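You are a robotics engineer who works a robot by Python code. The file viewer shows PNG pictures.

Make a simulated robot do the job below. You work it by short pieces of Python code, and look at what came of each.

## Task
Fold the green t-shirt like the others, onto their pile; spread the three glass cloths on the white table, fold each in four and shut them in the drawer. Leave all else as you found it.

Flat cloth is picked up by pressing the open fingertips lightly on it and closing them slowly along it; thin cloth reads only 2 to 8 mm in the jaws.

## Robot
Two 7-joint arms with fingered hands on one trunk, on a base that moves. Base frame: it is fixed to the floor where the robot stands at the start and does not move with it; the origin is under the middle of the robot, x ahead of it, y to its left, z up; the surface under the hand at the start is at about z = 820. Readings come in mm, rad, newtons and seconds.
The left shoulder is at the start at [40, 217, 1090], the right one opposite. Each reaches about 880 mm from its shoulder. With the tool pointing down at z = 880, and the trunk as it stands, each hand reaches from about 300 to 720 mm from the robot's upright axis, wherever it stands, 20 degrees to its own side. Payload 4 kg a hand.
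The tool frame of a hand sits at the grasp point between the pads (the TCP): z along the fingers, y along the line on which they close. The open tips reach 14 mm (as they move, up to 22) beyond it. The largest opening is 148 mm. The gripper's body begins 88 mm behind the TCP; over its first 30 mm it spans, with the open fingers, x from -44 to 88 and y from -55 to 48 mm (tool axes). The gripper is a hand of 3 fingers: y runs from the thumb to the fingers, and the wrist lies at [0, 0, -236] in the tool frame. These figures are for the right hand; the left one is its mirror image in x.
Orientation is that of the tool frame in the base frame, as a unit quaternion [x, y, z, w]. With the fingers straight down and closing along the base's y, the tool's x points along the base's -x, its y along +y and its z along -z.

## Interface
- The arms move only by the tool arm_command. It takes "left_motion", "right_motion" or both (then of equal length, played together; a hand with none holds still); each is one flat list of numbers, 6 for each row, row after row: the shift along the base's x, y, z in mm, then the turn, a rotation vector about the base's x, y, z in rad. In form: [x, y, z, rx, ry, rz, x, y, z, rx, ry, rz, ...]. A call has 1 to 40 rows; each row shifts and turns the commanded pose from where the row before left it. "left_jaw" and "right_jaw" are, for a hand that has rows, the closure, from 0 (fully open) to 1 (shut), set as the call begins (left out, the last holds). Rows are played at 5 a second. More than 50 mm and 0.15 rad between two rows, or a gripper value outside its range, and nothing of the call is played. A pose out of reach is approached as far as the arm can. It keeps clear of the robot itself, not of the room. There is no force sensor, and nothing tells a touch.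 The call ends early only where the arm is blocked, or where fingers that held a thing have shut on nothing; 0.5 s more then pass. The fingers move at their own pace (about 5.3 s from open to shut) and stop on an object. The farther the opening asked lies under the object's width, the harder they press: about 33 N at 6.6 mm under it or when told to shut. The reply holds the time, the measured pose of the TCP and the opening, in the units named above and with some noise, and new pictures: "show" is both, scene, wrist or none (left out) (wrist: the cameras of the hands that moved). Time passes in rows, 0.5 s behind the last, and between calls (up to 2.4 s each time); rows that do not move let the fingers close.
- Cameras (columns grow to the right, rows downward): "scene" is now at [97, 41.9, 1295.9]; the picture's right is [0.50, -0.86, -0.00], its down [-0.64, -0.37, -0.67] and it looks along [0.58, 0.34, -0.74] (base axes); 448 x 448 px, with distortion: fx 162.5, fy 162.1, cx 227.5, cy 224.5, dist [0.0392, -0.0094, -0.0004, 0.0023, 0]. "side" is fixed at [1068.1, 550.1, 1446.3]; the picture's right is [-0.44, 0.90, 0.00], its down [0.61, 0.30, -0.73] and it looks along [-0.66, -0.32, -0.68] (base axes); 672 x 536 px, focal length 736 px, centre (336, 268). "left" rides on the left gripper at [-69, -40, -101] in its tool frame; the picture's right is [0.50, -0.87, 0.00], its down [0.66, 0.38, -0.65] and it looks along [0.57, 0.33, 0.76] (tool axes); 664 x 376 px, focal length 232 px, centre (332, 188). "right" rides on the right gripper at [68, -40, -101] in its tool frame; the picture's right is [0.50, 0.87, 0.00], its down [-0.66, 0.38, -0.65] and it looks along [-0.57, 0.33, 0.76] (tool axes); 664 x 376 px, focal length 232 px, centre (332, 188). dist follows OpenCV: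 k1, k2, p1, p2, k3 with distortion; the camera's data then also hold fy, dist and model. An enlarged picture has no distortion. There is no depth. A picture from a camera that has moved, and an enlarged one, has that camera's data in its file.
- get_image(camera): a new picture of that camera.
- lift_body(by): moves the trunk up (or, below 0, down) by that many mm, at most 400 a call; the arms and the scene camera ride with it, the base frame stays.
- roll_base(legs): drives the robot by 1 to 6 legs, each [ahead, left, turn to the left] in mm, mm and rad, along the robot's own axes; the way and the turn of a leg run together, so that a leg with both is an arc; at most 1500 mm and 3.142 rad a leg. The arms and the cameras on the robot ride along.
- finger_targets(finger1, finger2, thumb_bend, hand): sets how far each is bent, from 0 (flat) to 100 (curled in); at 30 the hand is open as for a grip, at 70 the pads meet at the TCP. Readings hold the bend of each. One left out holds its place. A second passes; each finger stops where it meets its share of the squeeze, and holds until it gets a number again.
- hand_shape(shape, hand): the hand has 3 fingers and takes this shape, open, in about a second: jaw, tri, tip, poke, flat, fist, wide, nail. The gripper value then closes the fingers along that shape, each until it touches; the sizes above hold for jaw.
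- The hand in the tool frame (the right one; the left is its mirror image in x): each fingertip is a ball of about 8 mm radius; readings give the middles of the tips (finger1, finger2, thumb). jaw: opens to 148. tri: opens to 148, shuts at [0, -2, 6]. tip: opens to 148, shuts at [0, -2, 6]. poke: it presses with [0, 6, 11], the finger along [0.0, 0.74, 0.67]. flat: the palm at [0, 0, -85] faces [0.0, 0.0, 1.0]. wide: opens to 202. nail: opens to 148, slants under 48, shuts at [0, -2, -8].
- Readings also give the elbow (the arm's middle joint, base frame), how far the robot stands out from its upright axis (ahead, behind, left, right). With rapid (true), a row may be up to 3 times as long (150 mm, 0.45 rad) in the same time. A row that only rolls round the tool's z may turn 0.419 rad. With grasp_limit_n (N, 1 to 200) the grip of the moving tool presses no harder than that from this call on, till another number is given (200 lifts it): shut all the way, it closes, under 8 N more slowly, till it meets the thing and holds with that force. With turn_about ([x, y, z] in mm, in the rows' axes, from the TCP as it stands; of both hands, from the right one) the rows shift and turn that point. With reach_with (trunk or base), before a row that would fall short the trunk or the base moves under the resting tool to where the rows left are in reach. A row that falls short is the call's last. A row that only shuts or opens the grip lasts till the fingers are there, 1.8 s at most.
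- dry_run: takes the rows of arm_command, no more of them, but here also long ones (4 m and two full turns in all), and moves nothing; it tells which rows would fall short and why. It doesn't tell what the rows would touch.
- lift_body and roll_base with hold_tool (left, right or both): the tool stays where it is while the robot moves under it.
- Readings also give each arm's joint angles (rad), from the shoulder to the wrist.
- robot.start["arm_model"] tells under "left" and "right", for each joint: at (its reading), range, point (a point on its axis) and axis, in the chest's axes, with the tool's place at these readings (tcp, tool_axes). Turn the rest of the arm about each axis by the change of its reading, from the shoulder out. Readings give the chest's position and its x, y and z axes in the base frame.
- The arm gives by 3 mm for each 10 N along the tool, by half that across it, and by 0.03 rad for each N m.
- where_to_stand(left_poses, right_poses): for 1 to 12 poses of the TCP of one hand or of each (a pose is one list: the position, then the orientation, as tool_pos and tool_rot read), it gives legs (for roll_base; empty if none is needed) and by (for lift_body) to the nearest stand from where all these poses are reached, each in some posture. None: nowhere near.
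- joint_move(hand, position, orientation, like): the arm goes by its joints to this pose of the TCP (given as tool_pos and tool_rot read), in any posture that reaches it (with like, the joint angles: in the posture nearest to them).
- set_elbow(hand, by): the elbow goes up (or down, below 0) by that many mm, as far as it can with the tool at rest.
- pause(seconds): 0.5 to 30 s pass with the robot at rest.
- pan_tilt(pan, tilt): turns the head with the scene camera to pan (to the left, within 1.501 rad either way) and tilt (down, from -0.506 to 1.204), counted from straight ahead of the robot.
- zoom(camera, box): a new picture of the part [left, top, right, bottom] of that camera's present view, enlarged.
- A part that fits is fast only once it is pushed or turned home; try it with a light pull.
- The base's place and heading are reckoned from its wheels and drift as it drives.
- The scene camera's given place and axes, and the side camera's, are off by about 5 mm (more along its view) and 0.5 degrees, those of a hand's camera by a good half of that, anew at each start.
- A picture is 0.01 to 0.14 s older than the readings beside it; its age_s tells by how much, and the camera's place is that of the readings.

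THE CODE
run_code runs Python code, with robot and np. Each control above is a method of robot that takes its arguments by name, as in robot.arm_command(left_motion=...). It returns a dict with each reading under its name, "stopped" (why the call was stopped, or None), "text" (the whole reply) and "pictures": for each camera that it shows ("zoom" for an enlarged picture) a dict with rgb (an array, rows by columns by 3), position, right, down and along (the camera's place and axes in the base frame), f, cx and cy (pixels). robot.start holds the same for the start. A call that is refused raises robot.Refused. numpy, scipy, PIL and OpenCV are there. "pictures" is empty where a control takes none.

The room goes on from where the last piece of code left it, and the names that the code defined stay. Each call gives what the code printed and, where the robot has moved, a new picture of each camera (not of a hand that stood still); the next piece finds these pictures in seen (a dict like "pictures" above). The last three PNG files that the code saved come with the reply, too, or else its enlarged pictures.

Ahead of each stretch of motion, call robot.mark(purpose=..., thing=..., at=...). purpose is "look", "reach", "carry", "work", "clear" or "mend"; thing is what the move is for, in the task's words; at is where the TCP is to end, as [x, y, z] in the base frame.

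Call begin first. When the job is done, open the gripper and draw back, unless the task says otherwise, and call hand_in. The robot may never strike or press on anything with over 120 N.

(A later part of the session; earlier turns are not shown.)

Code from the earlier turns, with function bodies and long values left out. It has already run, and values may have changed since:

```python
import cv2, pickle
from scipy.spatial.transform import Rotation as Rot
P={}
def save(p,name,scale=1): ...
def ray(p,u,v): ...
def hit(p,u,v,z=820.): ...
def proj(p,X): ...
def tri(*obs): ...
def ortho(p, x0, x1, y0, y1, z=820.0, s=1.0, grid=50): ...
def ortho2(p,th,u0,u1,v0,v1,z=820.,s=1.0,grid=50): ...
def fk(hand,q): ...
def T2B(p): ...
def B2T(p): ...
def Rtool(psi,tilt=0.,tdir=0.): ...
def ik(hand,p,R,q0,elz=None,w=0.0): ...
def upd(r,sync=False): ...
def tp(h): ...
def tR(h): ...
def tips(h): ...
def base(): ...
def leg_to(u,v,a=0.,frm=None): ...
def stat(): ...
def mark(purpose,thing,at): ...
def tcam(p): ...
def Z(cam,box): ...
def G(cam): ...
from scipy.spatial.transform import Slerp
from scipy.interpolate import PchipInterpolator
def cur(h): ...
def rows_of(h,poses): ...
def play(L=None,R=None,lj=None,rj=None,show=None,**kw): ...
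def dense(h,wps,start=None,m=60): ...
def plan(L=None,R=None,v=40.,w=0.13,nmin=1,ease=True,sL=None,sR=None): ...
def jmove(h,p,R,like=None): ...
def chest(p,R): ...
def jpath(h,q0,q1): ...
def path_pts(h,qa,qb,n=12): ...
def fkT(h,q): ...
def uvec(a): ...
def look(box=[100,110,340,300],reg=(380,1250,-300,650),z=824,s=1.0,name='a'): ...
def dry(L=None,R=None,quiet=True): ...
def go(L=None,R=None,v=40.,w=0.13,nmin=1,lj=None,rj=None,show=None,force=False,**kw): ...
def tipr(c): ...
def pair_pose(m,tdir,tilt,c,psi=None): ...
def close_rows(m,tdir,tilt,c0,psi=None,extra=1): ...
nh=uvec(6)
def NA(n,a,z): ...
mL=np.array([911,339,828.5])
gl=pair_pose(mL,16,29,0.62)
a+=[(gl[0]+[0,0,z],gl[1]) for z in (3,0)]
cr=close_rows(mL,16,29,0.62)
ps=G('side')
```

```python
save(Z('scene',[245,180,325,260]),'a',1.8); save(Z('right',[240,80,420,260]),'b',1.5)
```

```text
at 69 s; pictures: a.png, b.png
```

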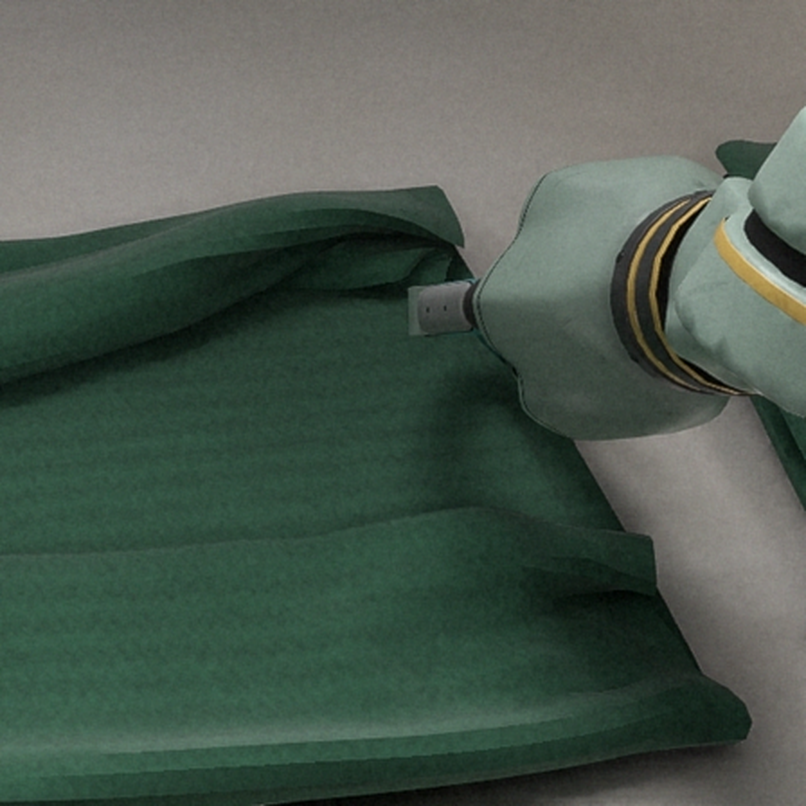

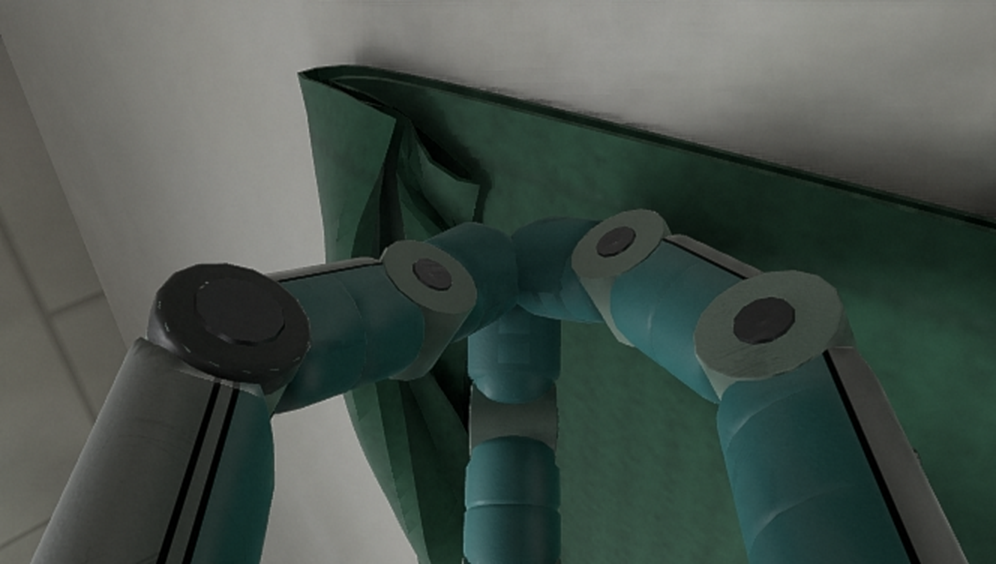

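```python
mark('mend','green t-shirt (widen the far fold)',NA(657,243,860))
go(L=[(NA(680,242,940),Rtool(188,30,8)),(NA(790,244,965),Rtool(190,28,10))],R=[([660,-190,935],Rtool(160,15,0))],v=30,rj=0.6)
go(L=[(NA(705,245,935),Rtool(188,32,8)),(NA(657,245,860),Rtool(186,36,6))],v=25); stat()
p=look(box=[70,140,350,320],reg=(380,1000,-300,650),z=828)
save(ortho(G('side'),380,1000,-300,650,z=832),'b')
```

```text
Traceback (most recent call last):
  File "code38", line 3, in <module>
    go(L=[(NA(680,242,940),Rtool(188,30,8)),(NA(790,244,965),Rtool(190,28,10))],R=[([660,-190,935],Rtool(160,15,0))],v=30,rj=0.6)
    ~~^^^^^^^^^^^^^^^^^^^^^^^^^^^^^^^^^^^^^^^^^^^^^^^^^^^^^^^^^^^^^^^^^^^^^^^^^^^^^^^^^^^^^^^^^^^^^^^^^^^^^^^^^^^^^^^^^^^^^^^^^^^
  File "code22", line 16, in go
    a,b=plan(L,R,v,w,nmin)
        ~~~~^^^^^^^^^^^^^^
  File "code13", line 51, in plan
    cost=np.max([np.maximum(np.linalg.norm(np.diff(p,axis=0),axis=1)/v,(r[1:]*r[:-1].inv()).magnitude()/w) for p,r in D.values()],0)+1e-6
         ~~~~~~^^^^^^^^^^^^^^^^^^^^^^^^^^^^^^^^^^^^^^^^^^^^^^^^^^^^^^^^^^^^^^^^^^^^^^^^^^^^^^^^^^^^^^^^^^^^^^^^^^^^^^^^^^^^^^^^^^^^^
ValueError: setting an array element with a sequence. The requested array has an inhomogeneous shape after 1 dimensions. The detected shape was (2,) + inhomogeneous part.
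at 69 s; pictures: none, as the robot has not moved
```

```python
def dense(h,wps,start=None,m=60):
    p0,R0=start if start is not None else cur(h)
    ps=[np.array(p0,float)];Rs=[R0]
    for w in wps:
        p,R=w if isinstance(w,tuple) else (w,None)
        ps.append(np.array(p,float));Rs.append(Rs[-1] if R is None else R)
    t=np.arange(len(ps)); s=np.linspace(0,t[-1],421)
    pp=PchipInterpolator(t,np.array(ps))(s)
    return pp,Slerp(t,Rot.from_matrix(Rs))(s)
mark('mend','green t-shirt (widen the far fold)',NA(657,243,860))
go(L=[(NA(680,242,940),Rtool(188,30,8)),(NA(790,244,965),Rtool(190,28,10))],R=[([660,-190,935],Rtool(160,15,0))],v=30,rj=0.6)
go(L=[(NA(705,245,935),Rtool(188,32,8)),(NA(657,245,860),Rtool(186,36,6))],v=25); stat()
p=look(box=[70,140,350,320],reg=(380,1000,-300,650),z=828)
save(ortho(G('side'),380,1000,-300,650,z=832),'b')
```

```text
t 73.7 stopped None base [137.16  85.01  -0.  ] chest 1089.0
left tcp [627.36 312.73 861.  ] cmd [627.79 312.33 860.  ] open 0.0 bend [70.0, 70.0, 70.0] q [1.358, 0.906, -1.449, 2.379, 1.466, -1.984, -0.949]
right tcp [ 661.62 -189.02  936.5 ] cmd [ 660. -190.  935.] open 59.5 bend [54.0, 54.0, 54.0] q [2.124, 0.855, -2.101, 1.904, -1.901, 1.445, 0.916]
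at 74 s; pictures: scene, right, left, side, a.png, b.png
```

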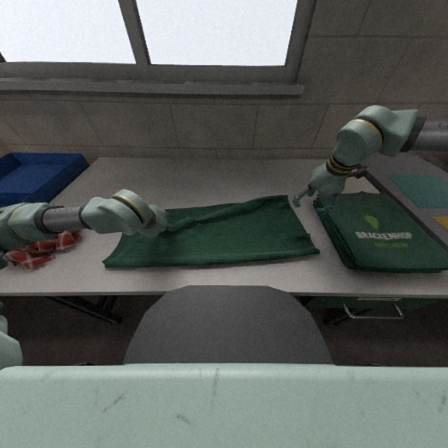

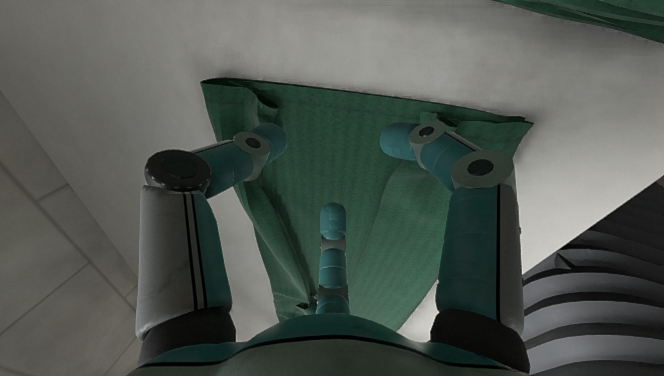

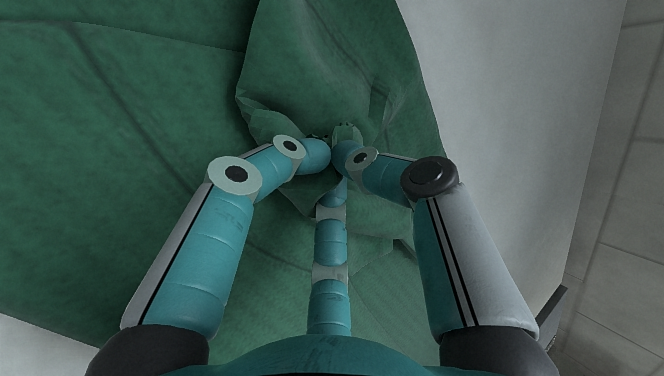

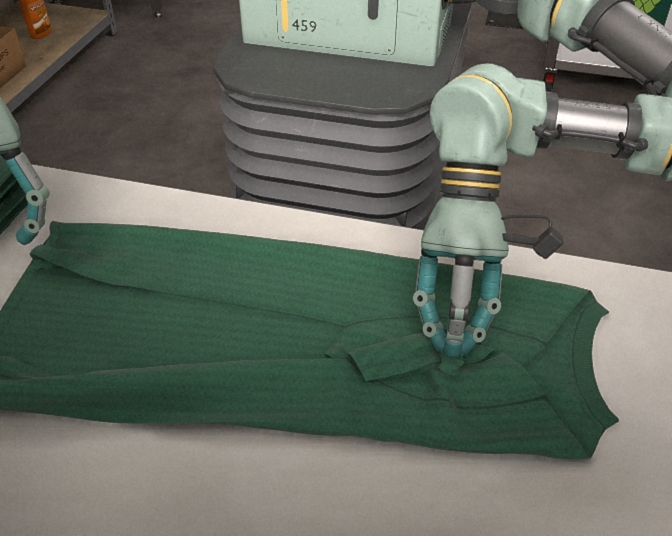

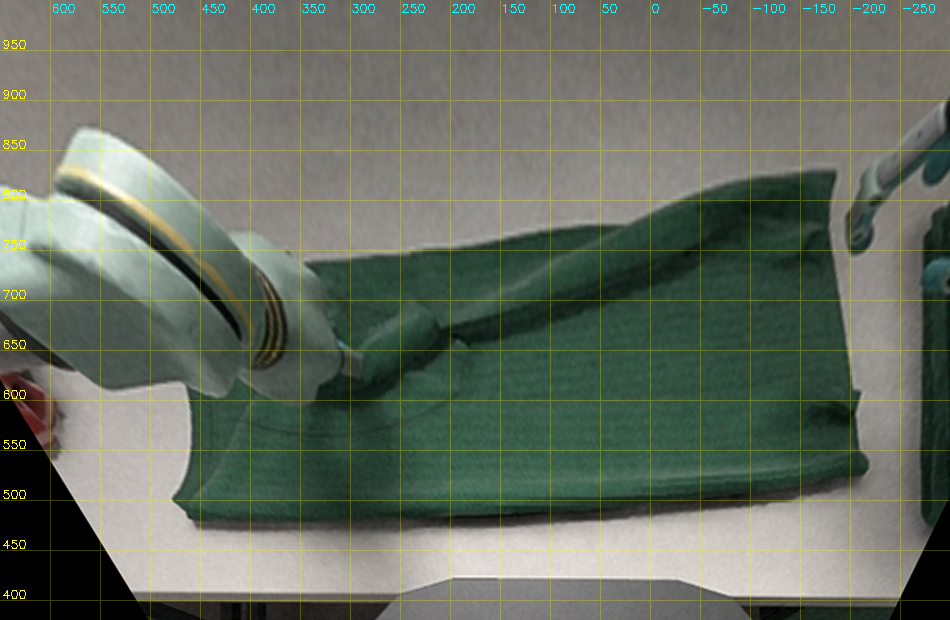

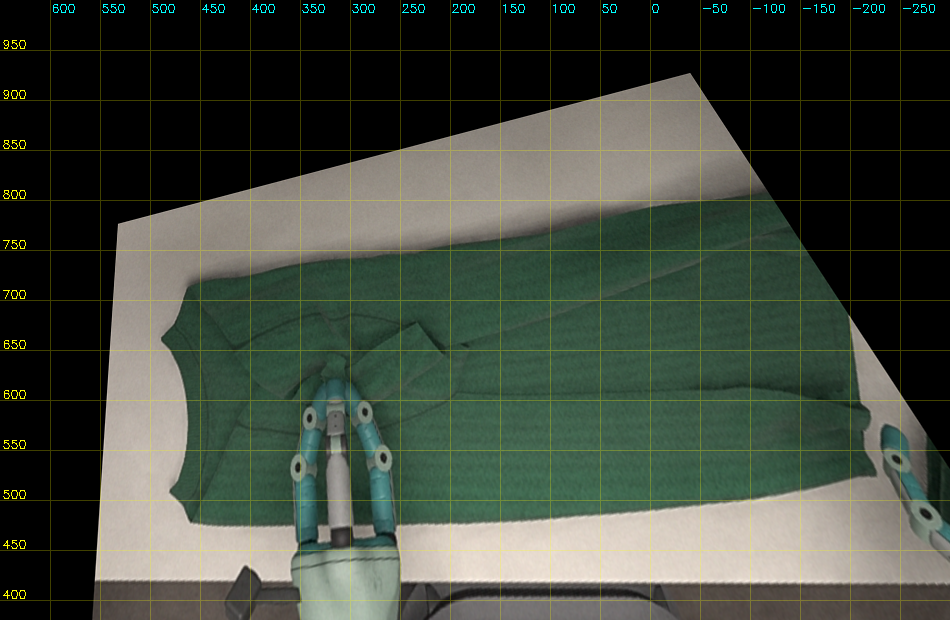

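```python
za=Z('scene',[235,178,305,248]); zb=Z('right',[180,60,330,210]); save(za,'a',2); save(zb,'b',1.5); print(za['rgb'].shape,zb['rgb'].shape)
save(Z('side',[0,300,200,460]),'c')
```

```text
(448, 448, 3) (376, 664, 3)
at 74 s; pictures: a.png, b.png, c.png
```

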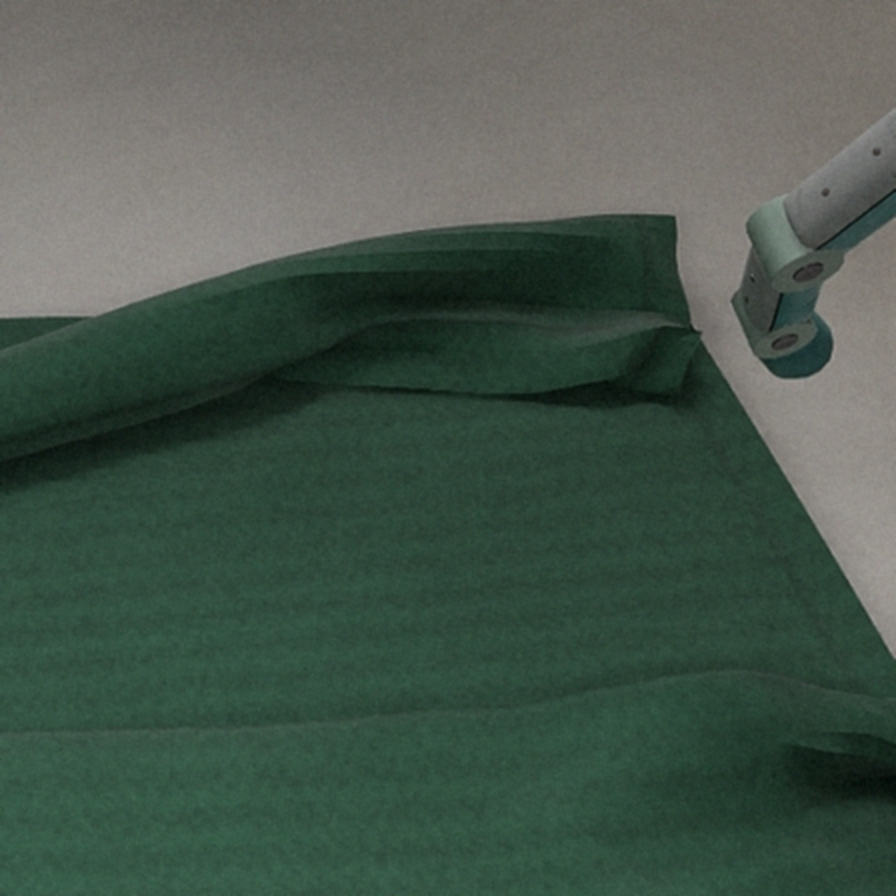

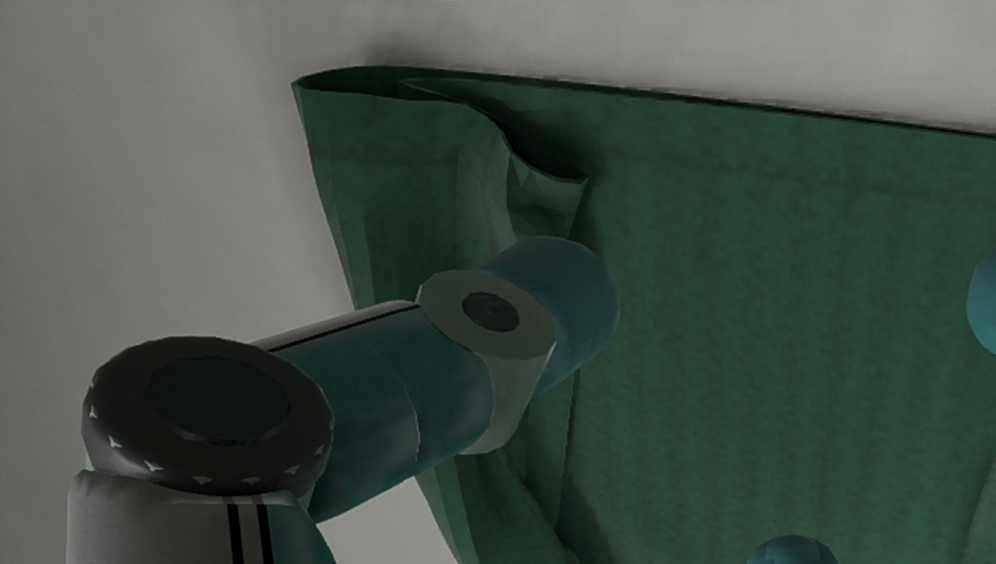

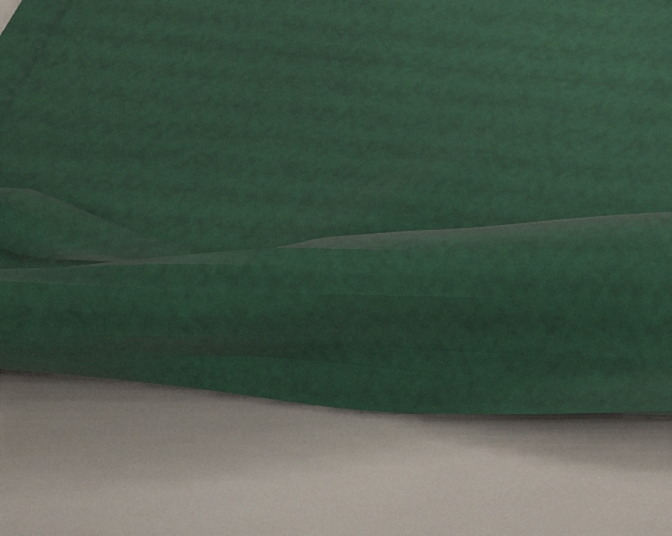

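```python
print('fold corner',tri((za,676/2,216/2),(zb,292/1.5,84/1.5)))
print('corner a',tri((za,682/2,392/2),(zb,586/1.5,180/1.5)))
print('corner b',tri((za,701/2,333/2),(zb,586/1.5,180/1.5)))
print('kink',tri((za,701/2,333/2),(zb,510/1.5,152/1.5)))
print('kink2',tri((za,692/2,325/2),(zb,465/1.5,103/1.5)))
save(ortho(za,650,880,-230,100,z=835,s=3,grid=25),'a'); save(ortho(zb,650,880,-230,100,z=835,s=3,grid=25),'b')
```

```text
fold corner (array([ 815.06, -179.31,  840.72]), [0.8, 0.8])
corner a (array([ 743.23, -168.13,  824.81]), [0.2, 0.2])
corner b (array([ 741.53, -171.95,  843.72]), [6.9, 6.9])
kink (array([ 758.97, -175.12,  836.27]), [0.1, 0.1])
kink2 (array([ 777.2 , -179.85,  824.4 ]), [0.7, 0.7])
at 74 s; pictures: a.png, b.png
```

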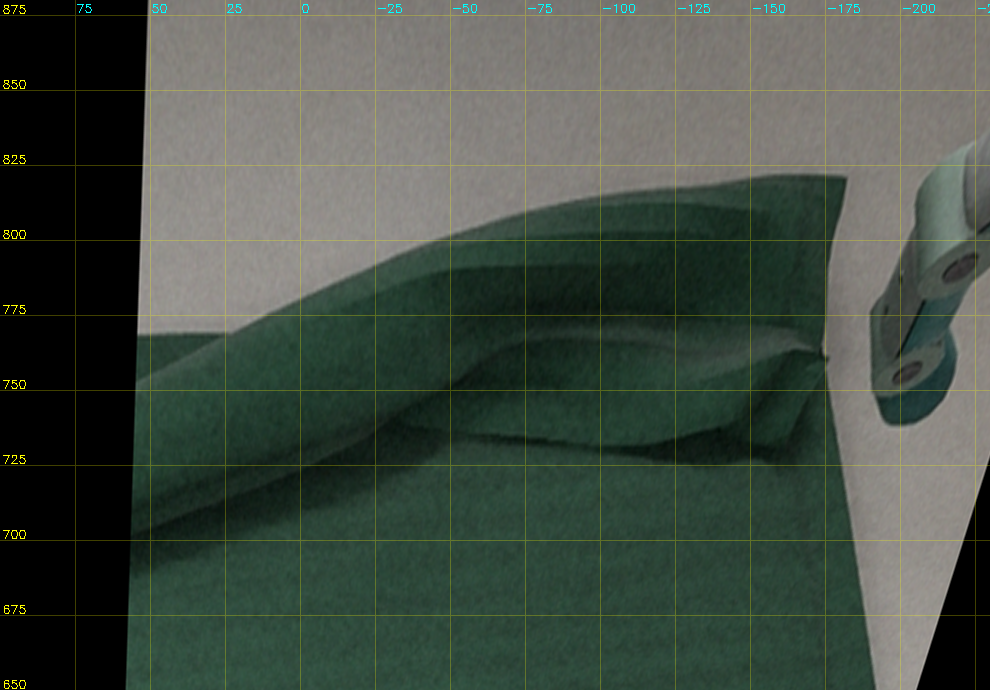

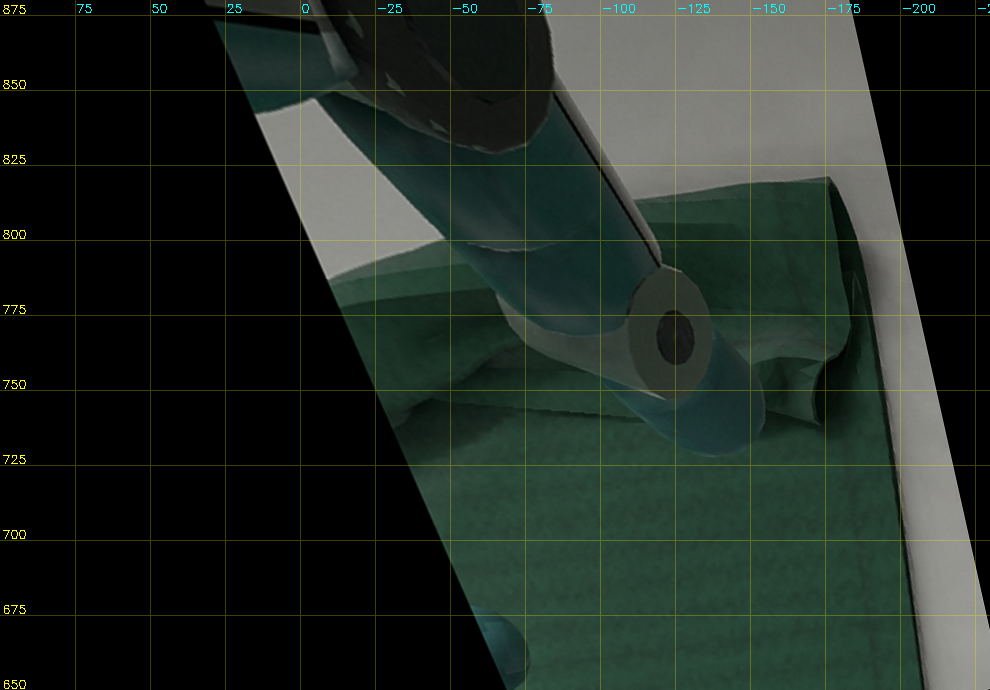

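```python
g=np.array([746,-141,840.]); Rg=Rtool(186)
mark('mend','green t-shirt (far flap at the hem)',g)
a,b=plan(R=[(g+[-5,-3,45],Rg),(g+[0,0,6],Rg)],v=30); b+=[(g+[0,0,2],Rg),(g,Rg)]
assert dry(None,b); play(None,b,rj=0.64); print(tips('right'))
play(None,[(g+[-1*min(i,6),0,0],Rg) for i in range(11)],rj=1); stat(); print(tips('right'))
go(R=[g+[-12,-3,32]],v=16); stat()
save(Z('scene',[215,170,325,280]),'a',2)
```

```text
[[ 733.84 -171.85  835.28]
 [ 728.05 -112.53  834.9 ]
 [ 781.36 -136.79  835.22]]
t 81.1 stopped None base [137.16  85.01  -0.  ] chest 1089.0
left tcp [627.4  312.93 860.5 ] cmd [627.79 312.33 860.  ] open 0.0 bend [70.0, 70.0, 70.0] q [1.356, 0.904, -1.45, 2.381, 1.466, -1.984, -0.946]
right tcp [ 741.7  -140.89  841.7 ] cmd [ 740. -141.  840.] open 0.0 bend [69.0, 69.0, 70.0] q [1.819, 0.487, -2.107, 1.257, -1.656, 1.496, 0.115]
[[ 735.19 -148.42  834.88]
 [ 735.51 -135.73  834.19]
 [ 748.64 -140.33  834.96]]
t 82.7 stopped None base [137.16  85.01  -0.  ] chest 1089.0
left tcp [627.38 312.83 860.4 ] cmd [627.79 312.33 860.  ] open 0.0 bend [70.0, 70.0, 70.0] q [1.356, 0.904, -1.45, 2.381, 1.466, -1.984, -0.946]
right tcp [ 735.18 -143.85  873.2 ] cmd [ 734. -144.  872.] open 0.0 bend [69.0, 69.0, 70.0] q [1.883, 0.506, -2.108, 1.293, -1.649, 1.546, 0.103]
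at 83 s; pictures: scene, right, side, a.png
```

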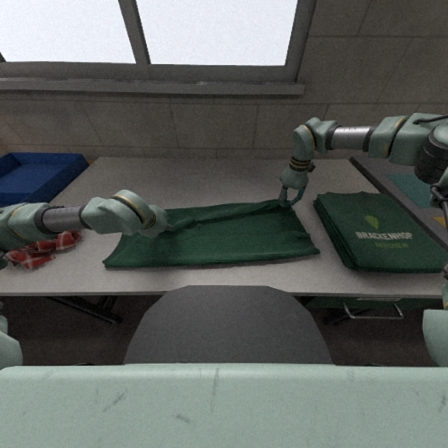

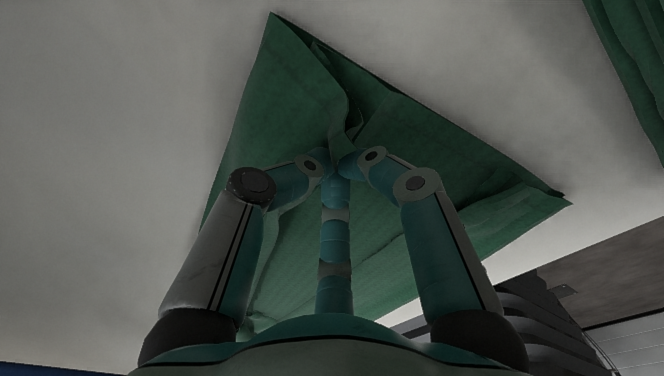

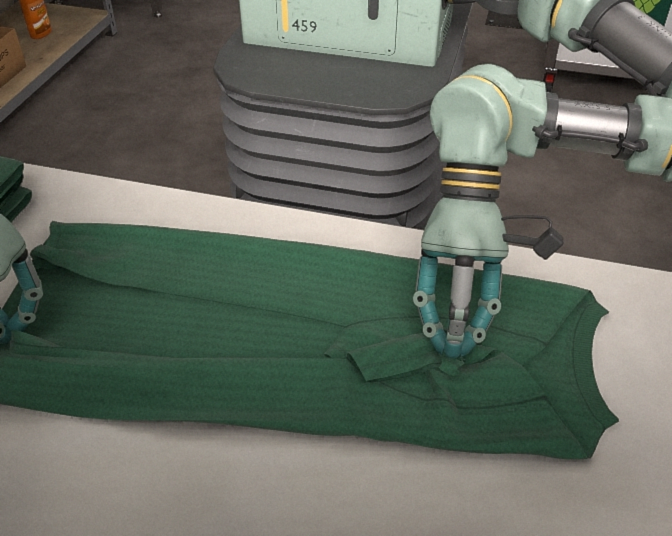

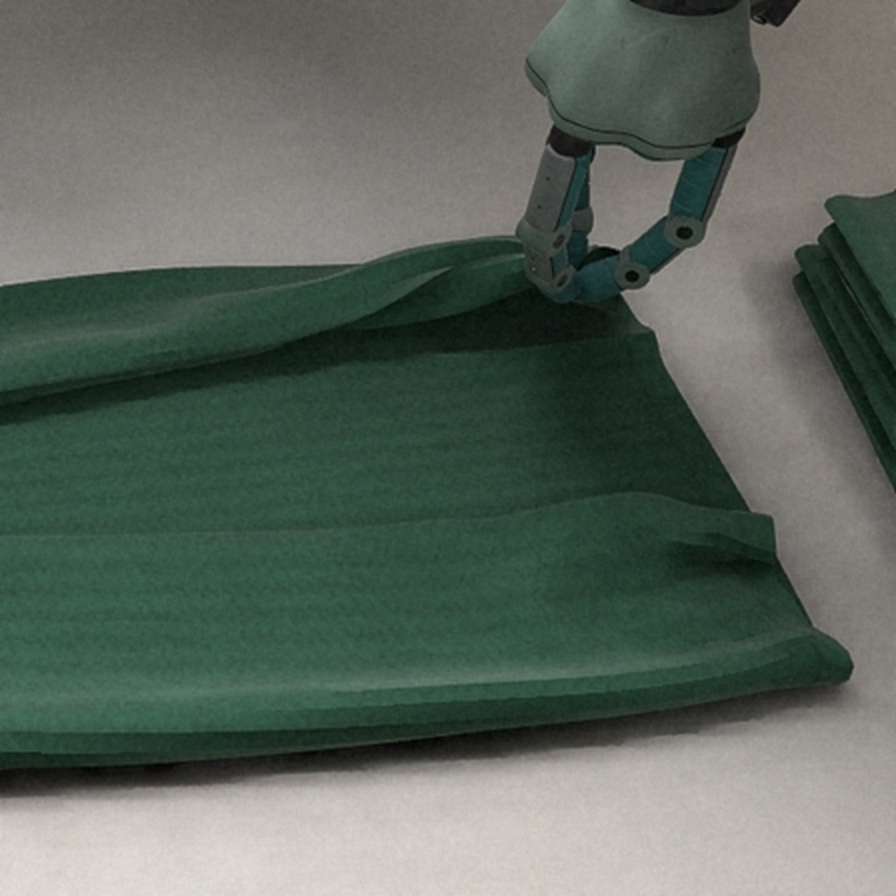

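```python
go(R=[[705,-150,874],[682,-156,851]],v=16); stat()
p=look(box=[70,140,350,320],reg=(380,1000,-300,650),z=828)
save(ortho(G('side'),380,1000,-300,650,z=832),'b')
```

```text
t 84.5 stopped None base [137.16  85.01  -0.  ] chest 1089.0
left tcp [627.36 312.73 860.4 ] cmd [627.79 312.33 860.  ] open 0.0 bend [69.0, 70.0, 70.0] q [1.356, 0.904, -1.45, 2.381, 1.466, -1.984, -0.948]
right tcp [ 683.23 -155.96  851.9 ] cmd [ 682. -156.  851.] open 0.0 bend [69.0, 69.0, 70.0] q [1.899, 0.637, -2.117, 1.574, -1.723, 1.471, 0.29]
at 85 s; pictures: scene, right, side, a.png, b.png
```

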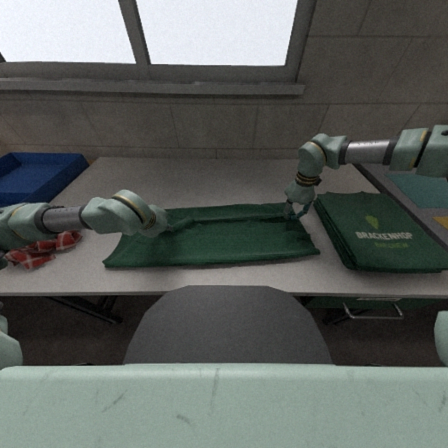

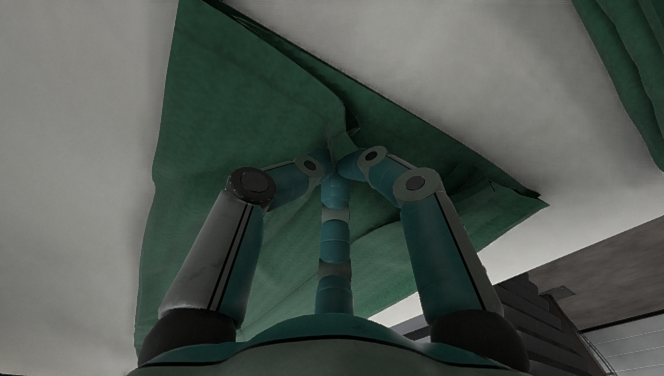

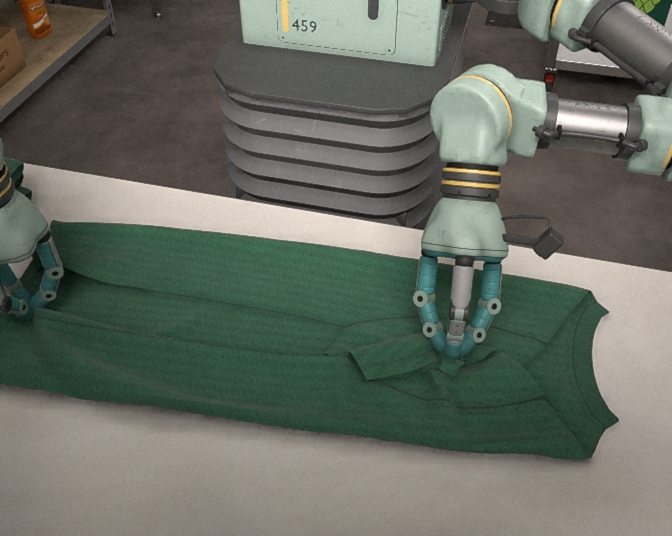

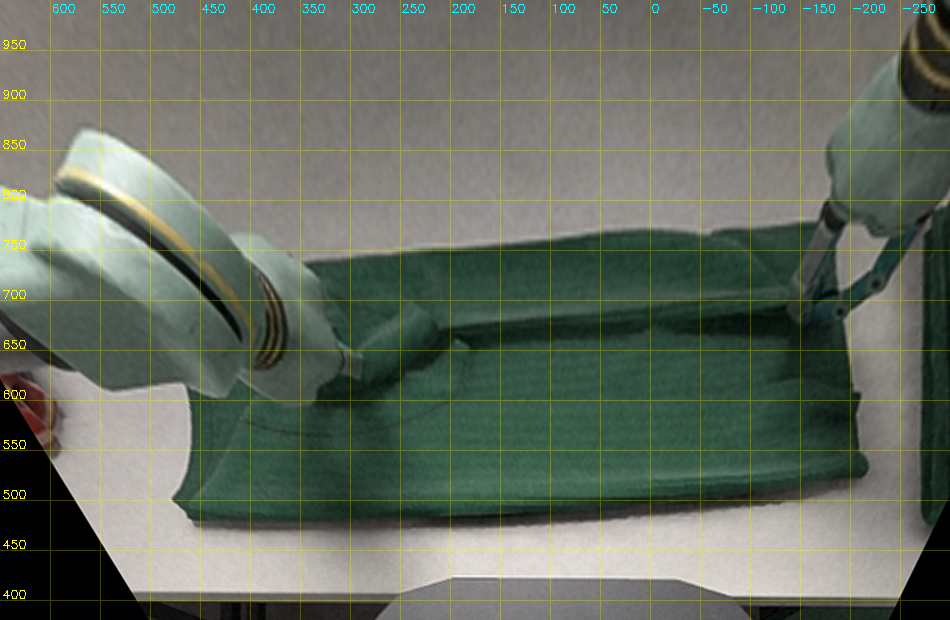

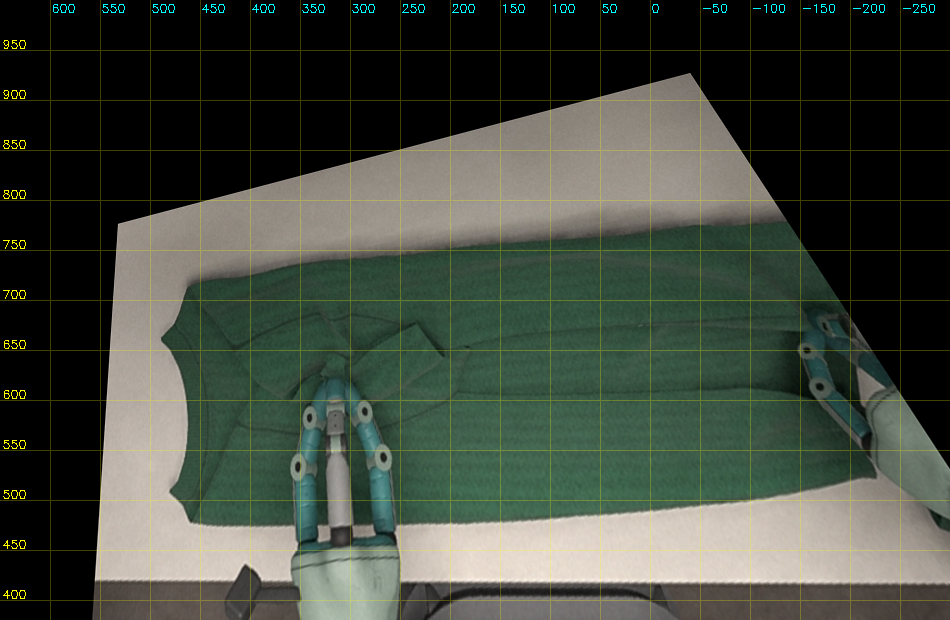

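```python
zp=tcam(P['z_pile']); z2=P['pile0']
for n,a,b in [('bendL',(492,833),(318,722)),('bendR',(700,683),(560,722)),('rootL',(447,798),(289,668)),('rootR',(659,641),(531,669)),('label LB',(471,731),(344,639)),('label RT',(637,589),(555,622))]:
    print(n,tri((zp,a[0]/2,a[1]/2),(z2,b[0]/2,b[1]/2)))
mark('clear','green t-shirt',[600,250,950])
pL=cur('left')[0]; pR=cur('right')[0]
go(L=[pL+[-3,0,0],pL+[-16,0,3]],R=[pR+[0,0,0],pR+[-8,0,2]],nmin=7,lj=0.62,rj=0.62)
go(L=[(pL+[-45,-5,35],Rtool(186,20,6)),([610,240,950],Rtool(200))],R=[pR+[-15,0,40],([580,-170,935],Rtool(186))],v=35); stat()
p=look(box=[70,140,350,320],reg=(380,1000,-300,650),z=828)
save(ortho(G('side'),380,1000,-300,650,z=832),'b')
save(Z('scene',[130,180,230,280]),'c',1.6)
```

```text
bendL (array([ 369.5 , -288.94,  727.46]), [2.8, 2.8])
bendR (array([ 367.34, -437.78,  726.27]), [0.3, 0.3])
rootL (array([ 407.84, -289.6 ,  719.54]), [0.4, 0.4])
rootR (array([ 410.2 , -451.12,  714.27]), [0.6, 0.6])
label LB (array([ 412.75, -312.4 ,  750.07]), [1.4, 1.4])
label RT (array([ 412.5 , -431.55,  770.39]), [1.0, 1.0])
t 88.9 stopped None base [137.16  85.01  -0.  ] chest 1088.4
left tcp [609.76 239.57 950.8 ] cmd [610. 240. 950.] open 57.5 bend [54.0, 55.0, 55.0] q [1.789, 0.627, -1.552, 1.855, 2.464, -2.042, -0.866]
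right tcp [ 580.89 -170.49  936.2 ] cmd [ 580. -170.  935.] open 56.8 bend [55.0, 55.0, 55.0] q [2.18, 0.829, -2.131, 1.986, -1.714, 1.609, 0.421]
at 89 s; pictures: scene, right, left, side, a.png, b.png, c.png
```

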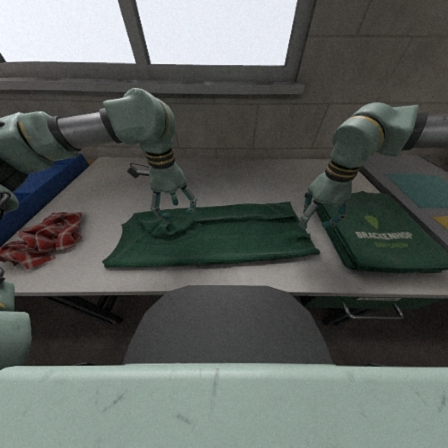

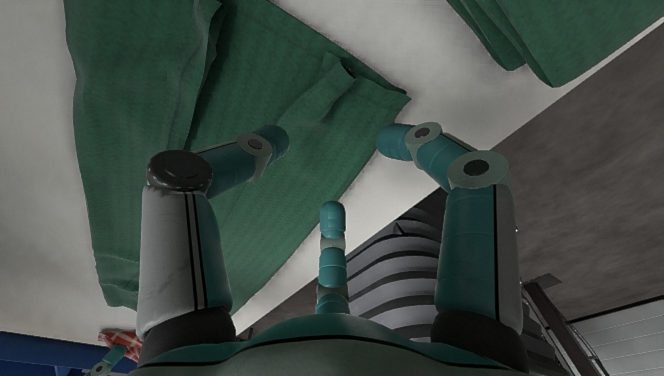

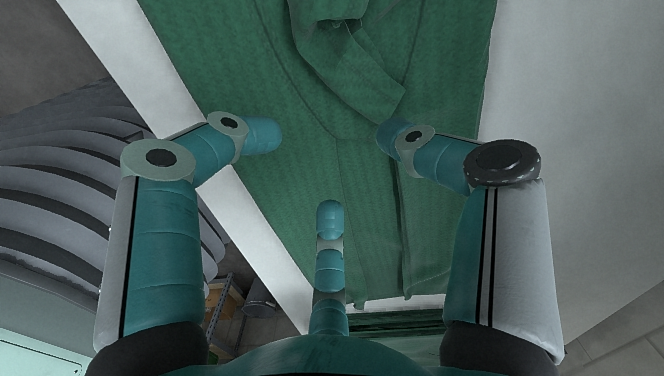

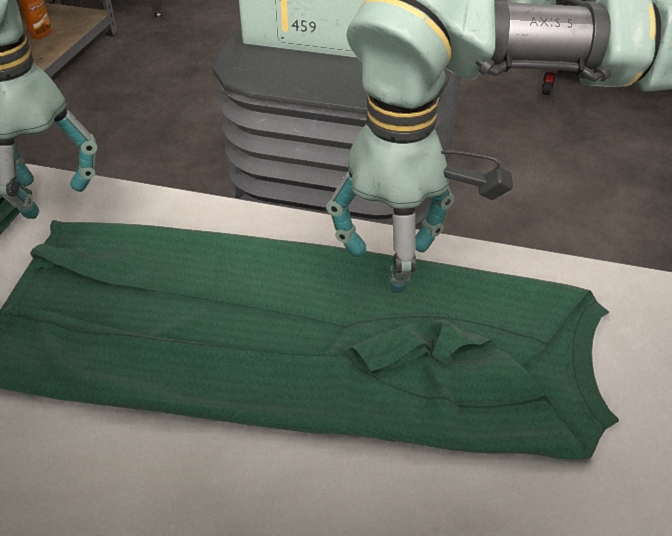

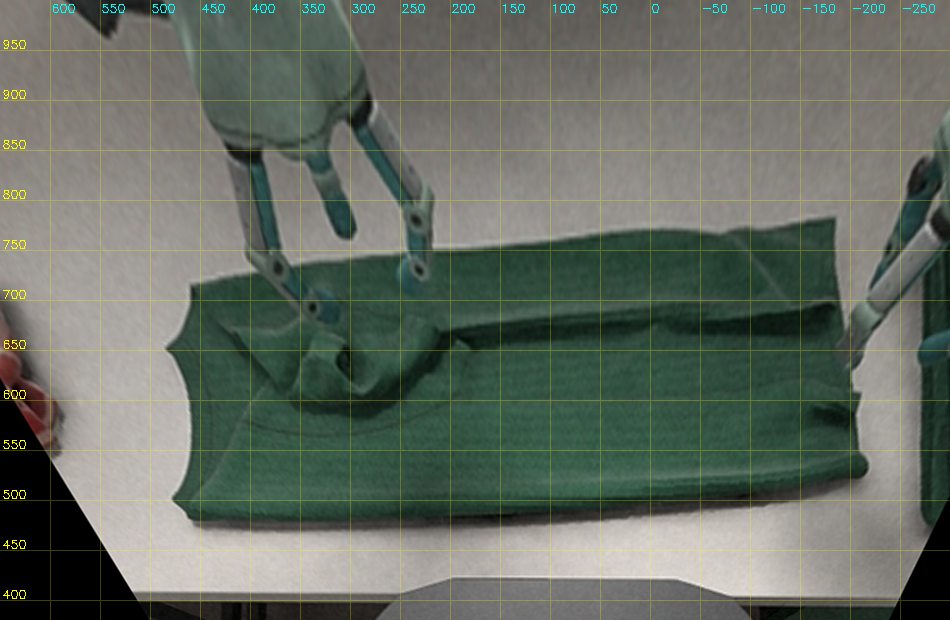

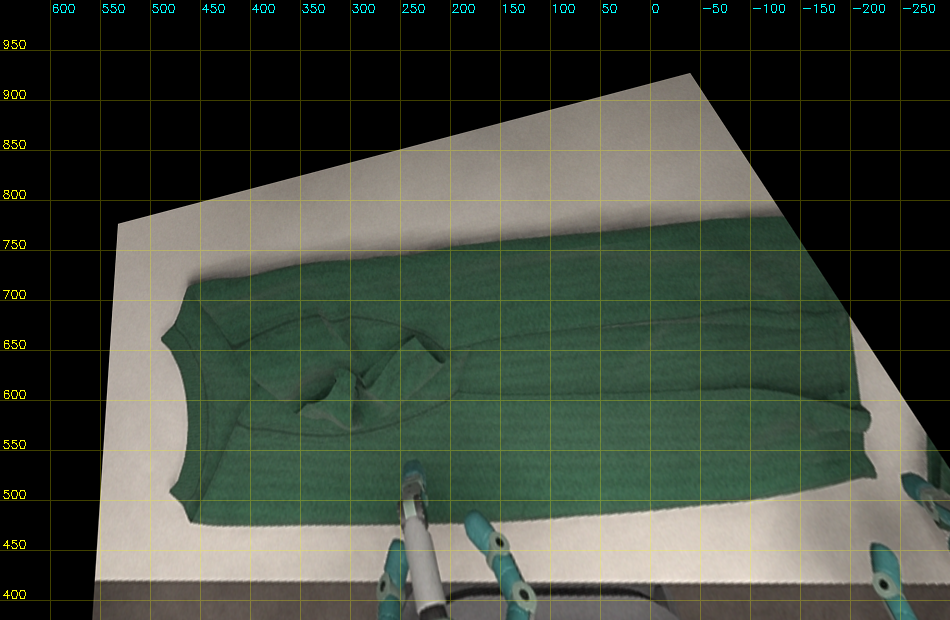

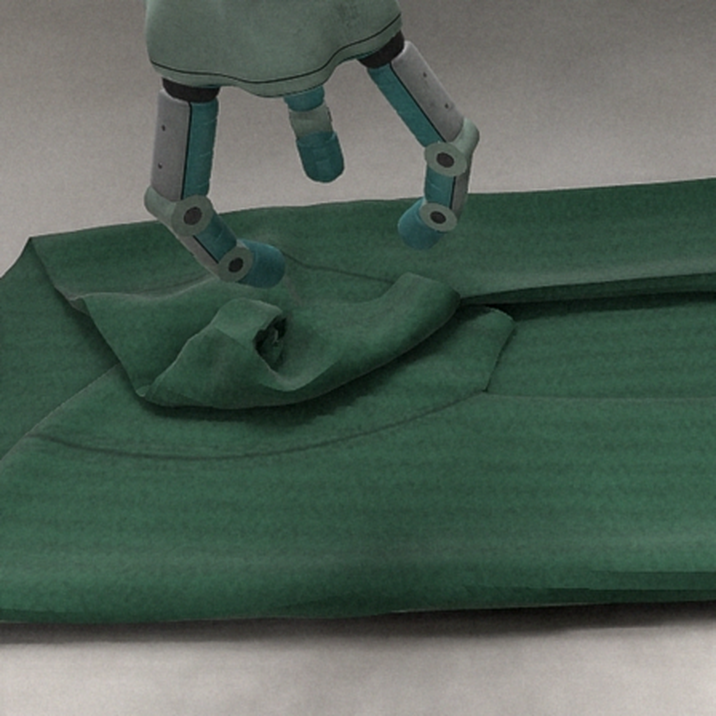

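```python
mark('work','green t-shirt (smooth the sleeve)',[548,292,850])
pin=np.array([712,95,841.])
go(L=[([665,290,915],Rtool(186)),([676,298,854],Rtool(186))],R=[([690,50,915],Rtool(170)),(pin+[0,0,4],Rtool(170))],v=38,lj=0.74)
go(L=[[672,298,851],[615,296,850],[548,292,849]],R=[pin,pin,pin],v=20); stat()
mark('clear','green t-shirt',[600,150,940])
go(L=[[535,285,885],[590,215,945]],R=[pin+[0,0,40],[620,-10,935]],v=38,lj=0.56,rj=0.56); stat()
p=look(box=[70,140,350,320],reg=(380,1000,-300,650),z=828)
save(Z('scene',[120,180,220,280]),'c',1.6)
```

```text
t 95.0 stopped None base [137.16  85.01  -0.  ] chest 1089.5
left tcp [547.86 292.04 849.1 ] cmd [548. 292. 849.] open 37.4 bend [60.0, 60.0, 60.0] q [1.482, 0.838, -1.464, 2.171, 2.204, -2.002, -1.042]
right tcp [712.99  95.65 842.4 ] cmd [712.  95. 841.] open 56.8 bend [55.0, 55.0, 55.0] q [1.768, 0.033, -1.998, 1.143, -1.658, 1.534, 0.733]
t 97.6 stopped None base [137.16  85.01  -0.  ] chest 1088.6
left tcp [589.47 215.02 944.9 ] cmd [590. 215. 945.] open 64.5 bend [52.0, 52.0, 52.0] q [1.73, 0.585, -1.473, 1.927, 2.47, -2.089, -0.962]
right tcp [621.25  -9.9  936.5 ] cmd [620. -10. 935.] open 65.9 bend [52.0, 53.0, 52.0] q [2.044, 0.408, -1.977, 1.759, -1.637, 1.567, 0.915]
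at 98 s; pictures: scene, right, left, side, a.png, c.png
```

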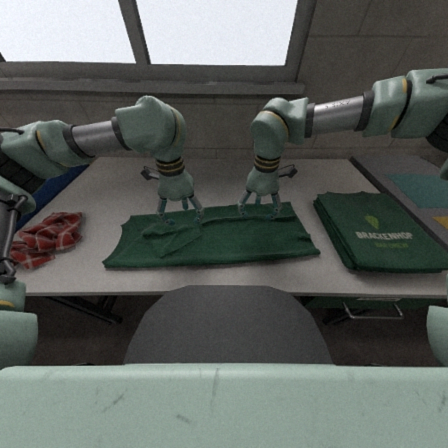

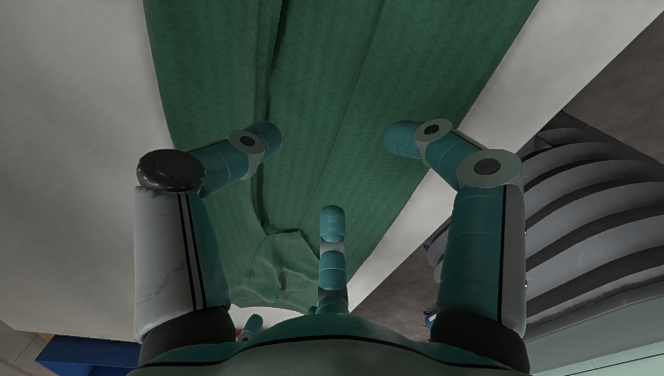

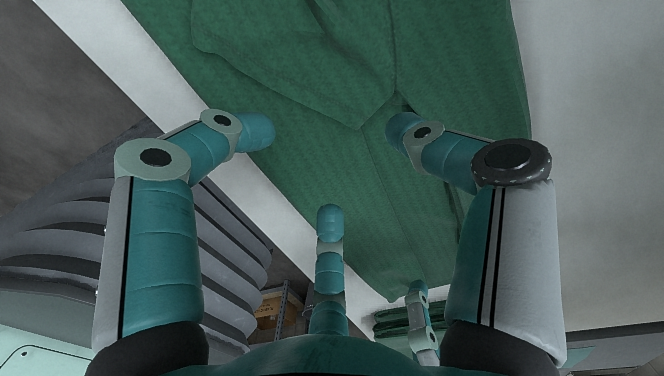

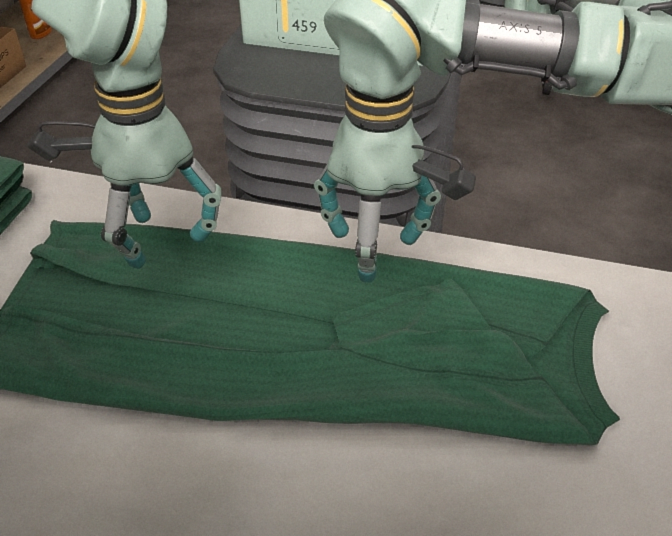

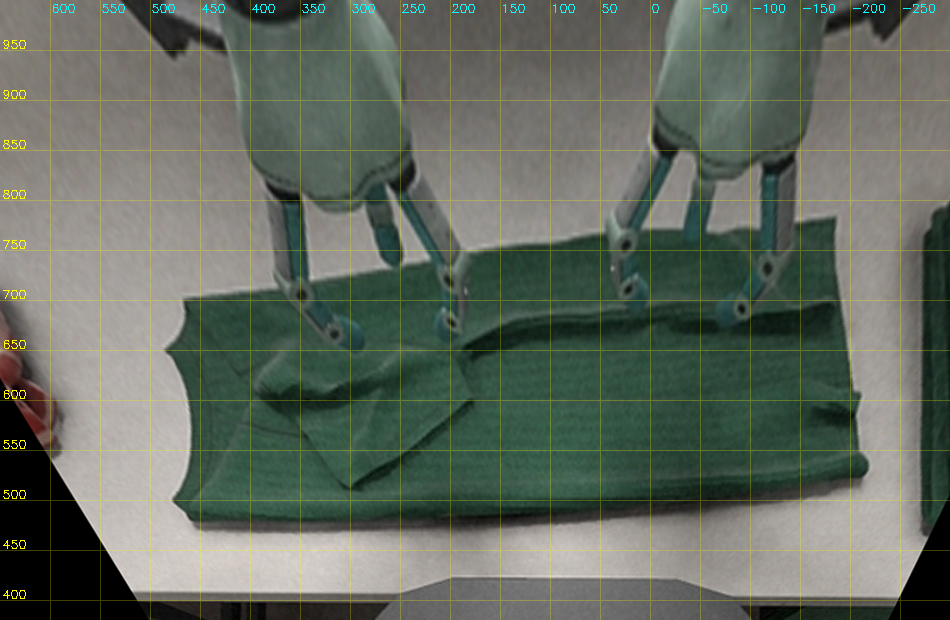

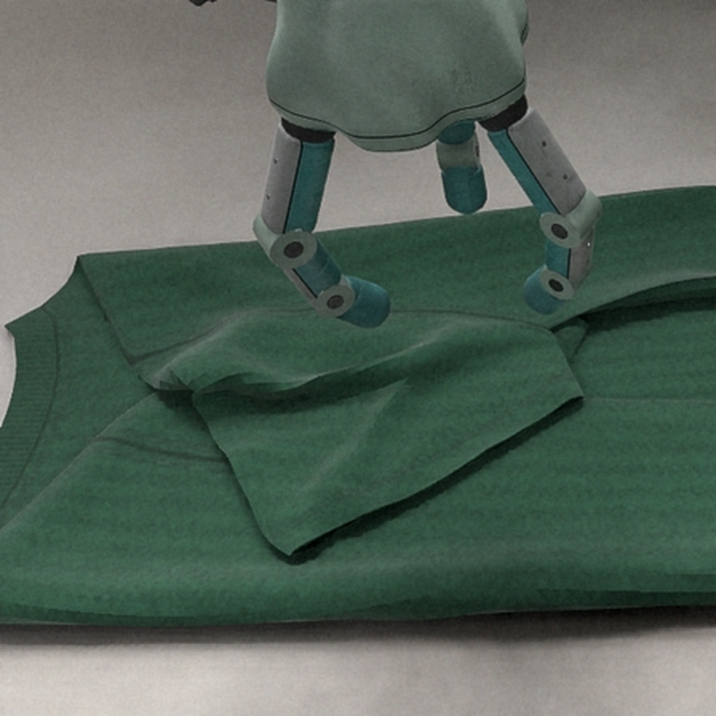

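```python
gL=np.array([746,-156,838.]); gR=np.array([556,-177,838.])
mark('reach','green t-shirt (hem corners)',gL)
upd(robot.roll_base(legs=[leg_to(137,-60,0)]),True); stat()
go(L=[([700,-40,935],Rtool(230)),(gL+[0,0,55],Rtool(261))],R=[([575,-170,920],Rtool(171)),(gR+[0,0,55],Rtool(171))],v=38,lj=0.62,rj=0.62); stat()
pl=G('left'); pr=G('right')
def dots(im,pts,reg,s):
    for p in pts: cv2.circle(im,(int(round((reg[3]-p[1])*s)),int(round((reg[1]-p[0])*s))),int(8*s),(255,0,0),1)
    return im
reg=(480,840,-290,-40)
save(np.concatenate([dots(ortho(p,*reg,z=828,s=2.4,grid=25),list(tips('left'))+list(tips('right')),reg,2.4) for p in (pl,pr)],1),'a')
```

```text
t 99.5 stopped None base [139.07 -58.34   0.  ] chest 1088.6
left tcp [588.36  70.85 945.1 ] cmd [588.36  70.85 945.1 ] open 64.5 bend [52.0, 52.0, 52.0] q [1.73, 0.585, -1.473, 1.927, 2.47, -2.089, -0.962]
right tcp [ 620.77 -153.99  936.  ] cmd [ 620.77 -153.99  936.  ] open 65.9 bend [52.0, 53.0, 52.0] q [2.042, 0.412, -1.976, 1.761, -1.637, 1.564, 0.915]
t 103.1 stopped None base [139.09 -58.24   0.  ] chest 1088.6
left tcp [ 748.16 -156.79  892.4 ] cmd [ 746. -156.  893.] open 56.0 bend [55.0, 55.0, 55.0] q [1.658, -0.414, -1.681, 0.22, 2.374, -1.974, -0.445]
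right tcp [ 556.05 -175.75  892.9 ] cmd [ 556. -177.  893.] open 56.7 bend [55.0, 55.0, 55.0] q [2.0, 0.518, -1.986, 2.07, -1.749, 1.473, 1.168]
at 103 s; pictures: scene, right, left, side, a.png
```

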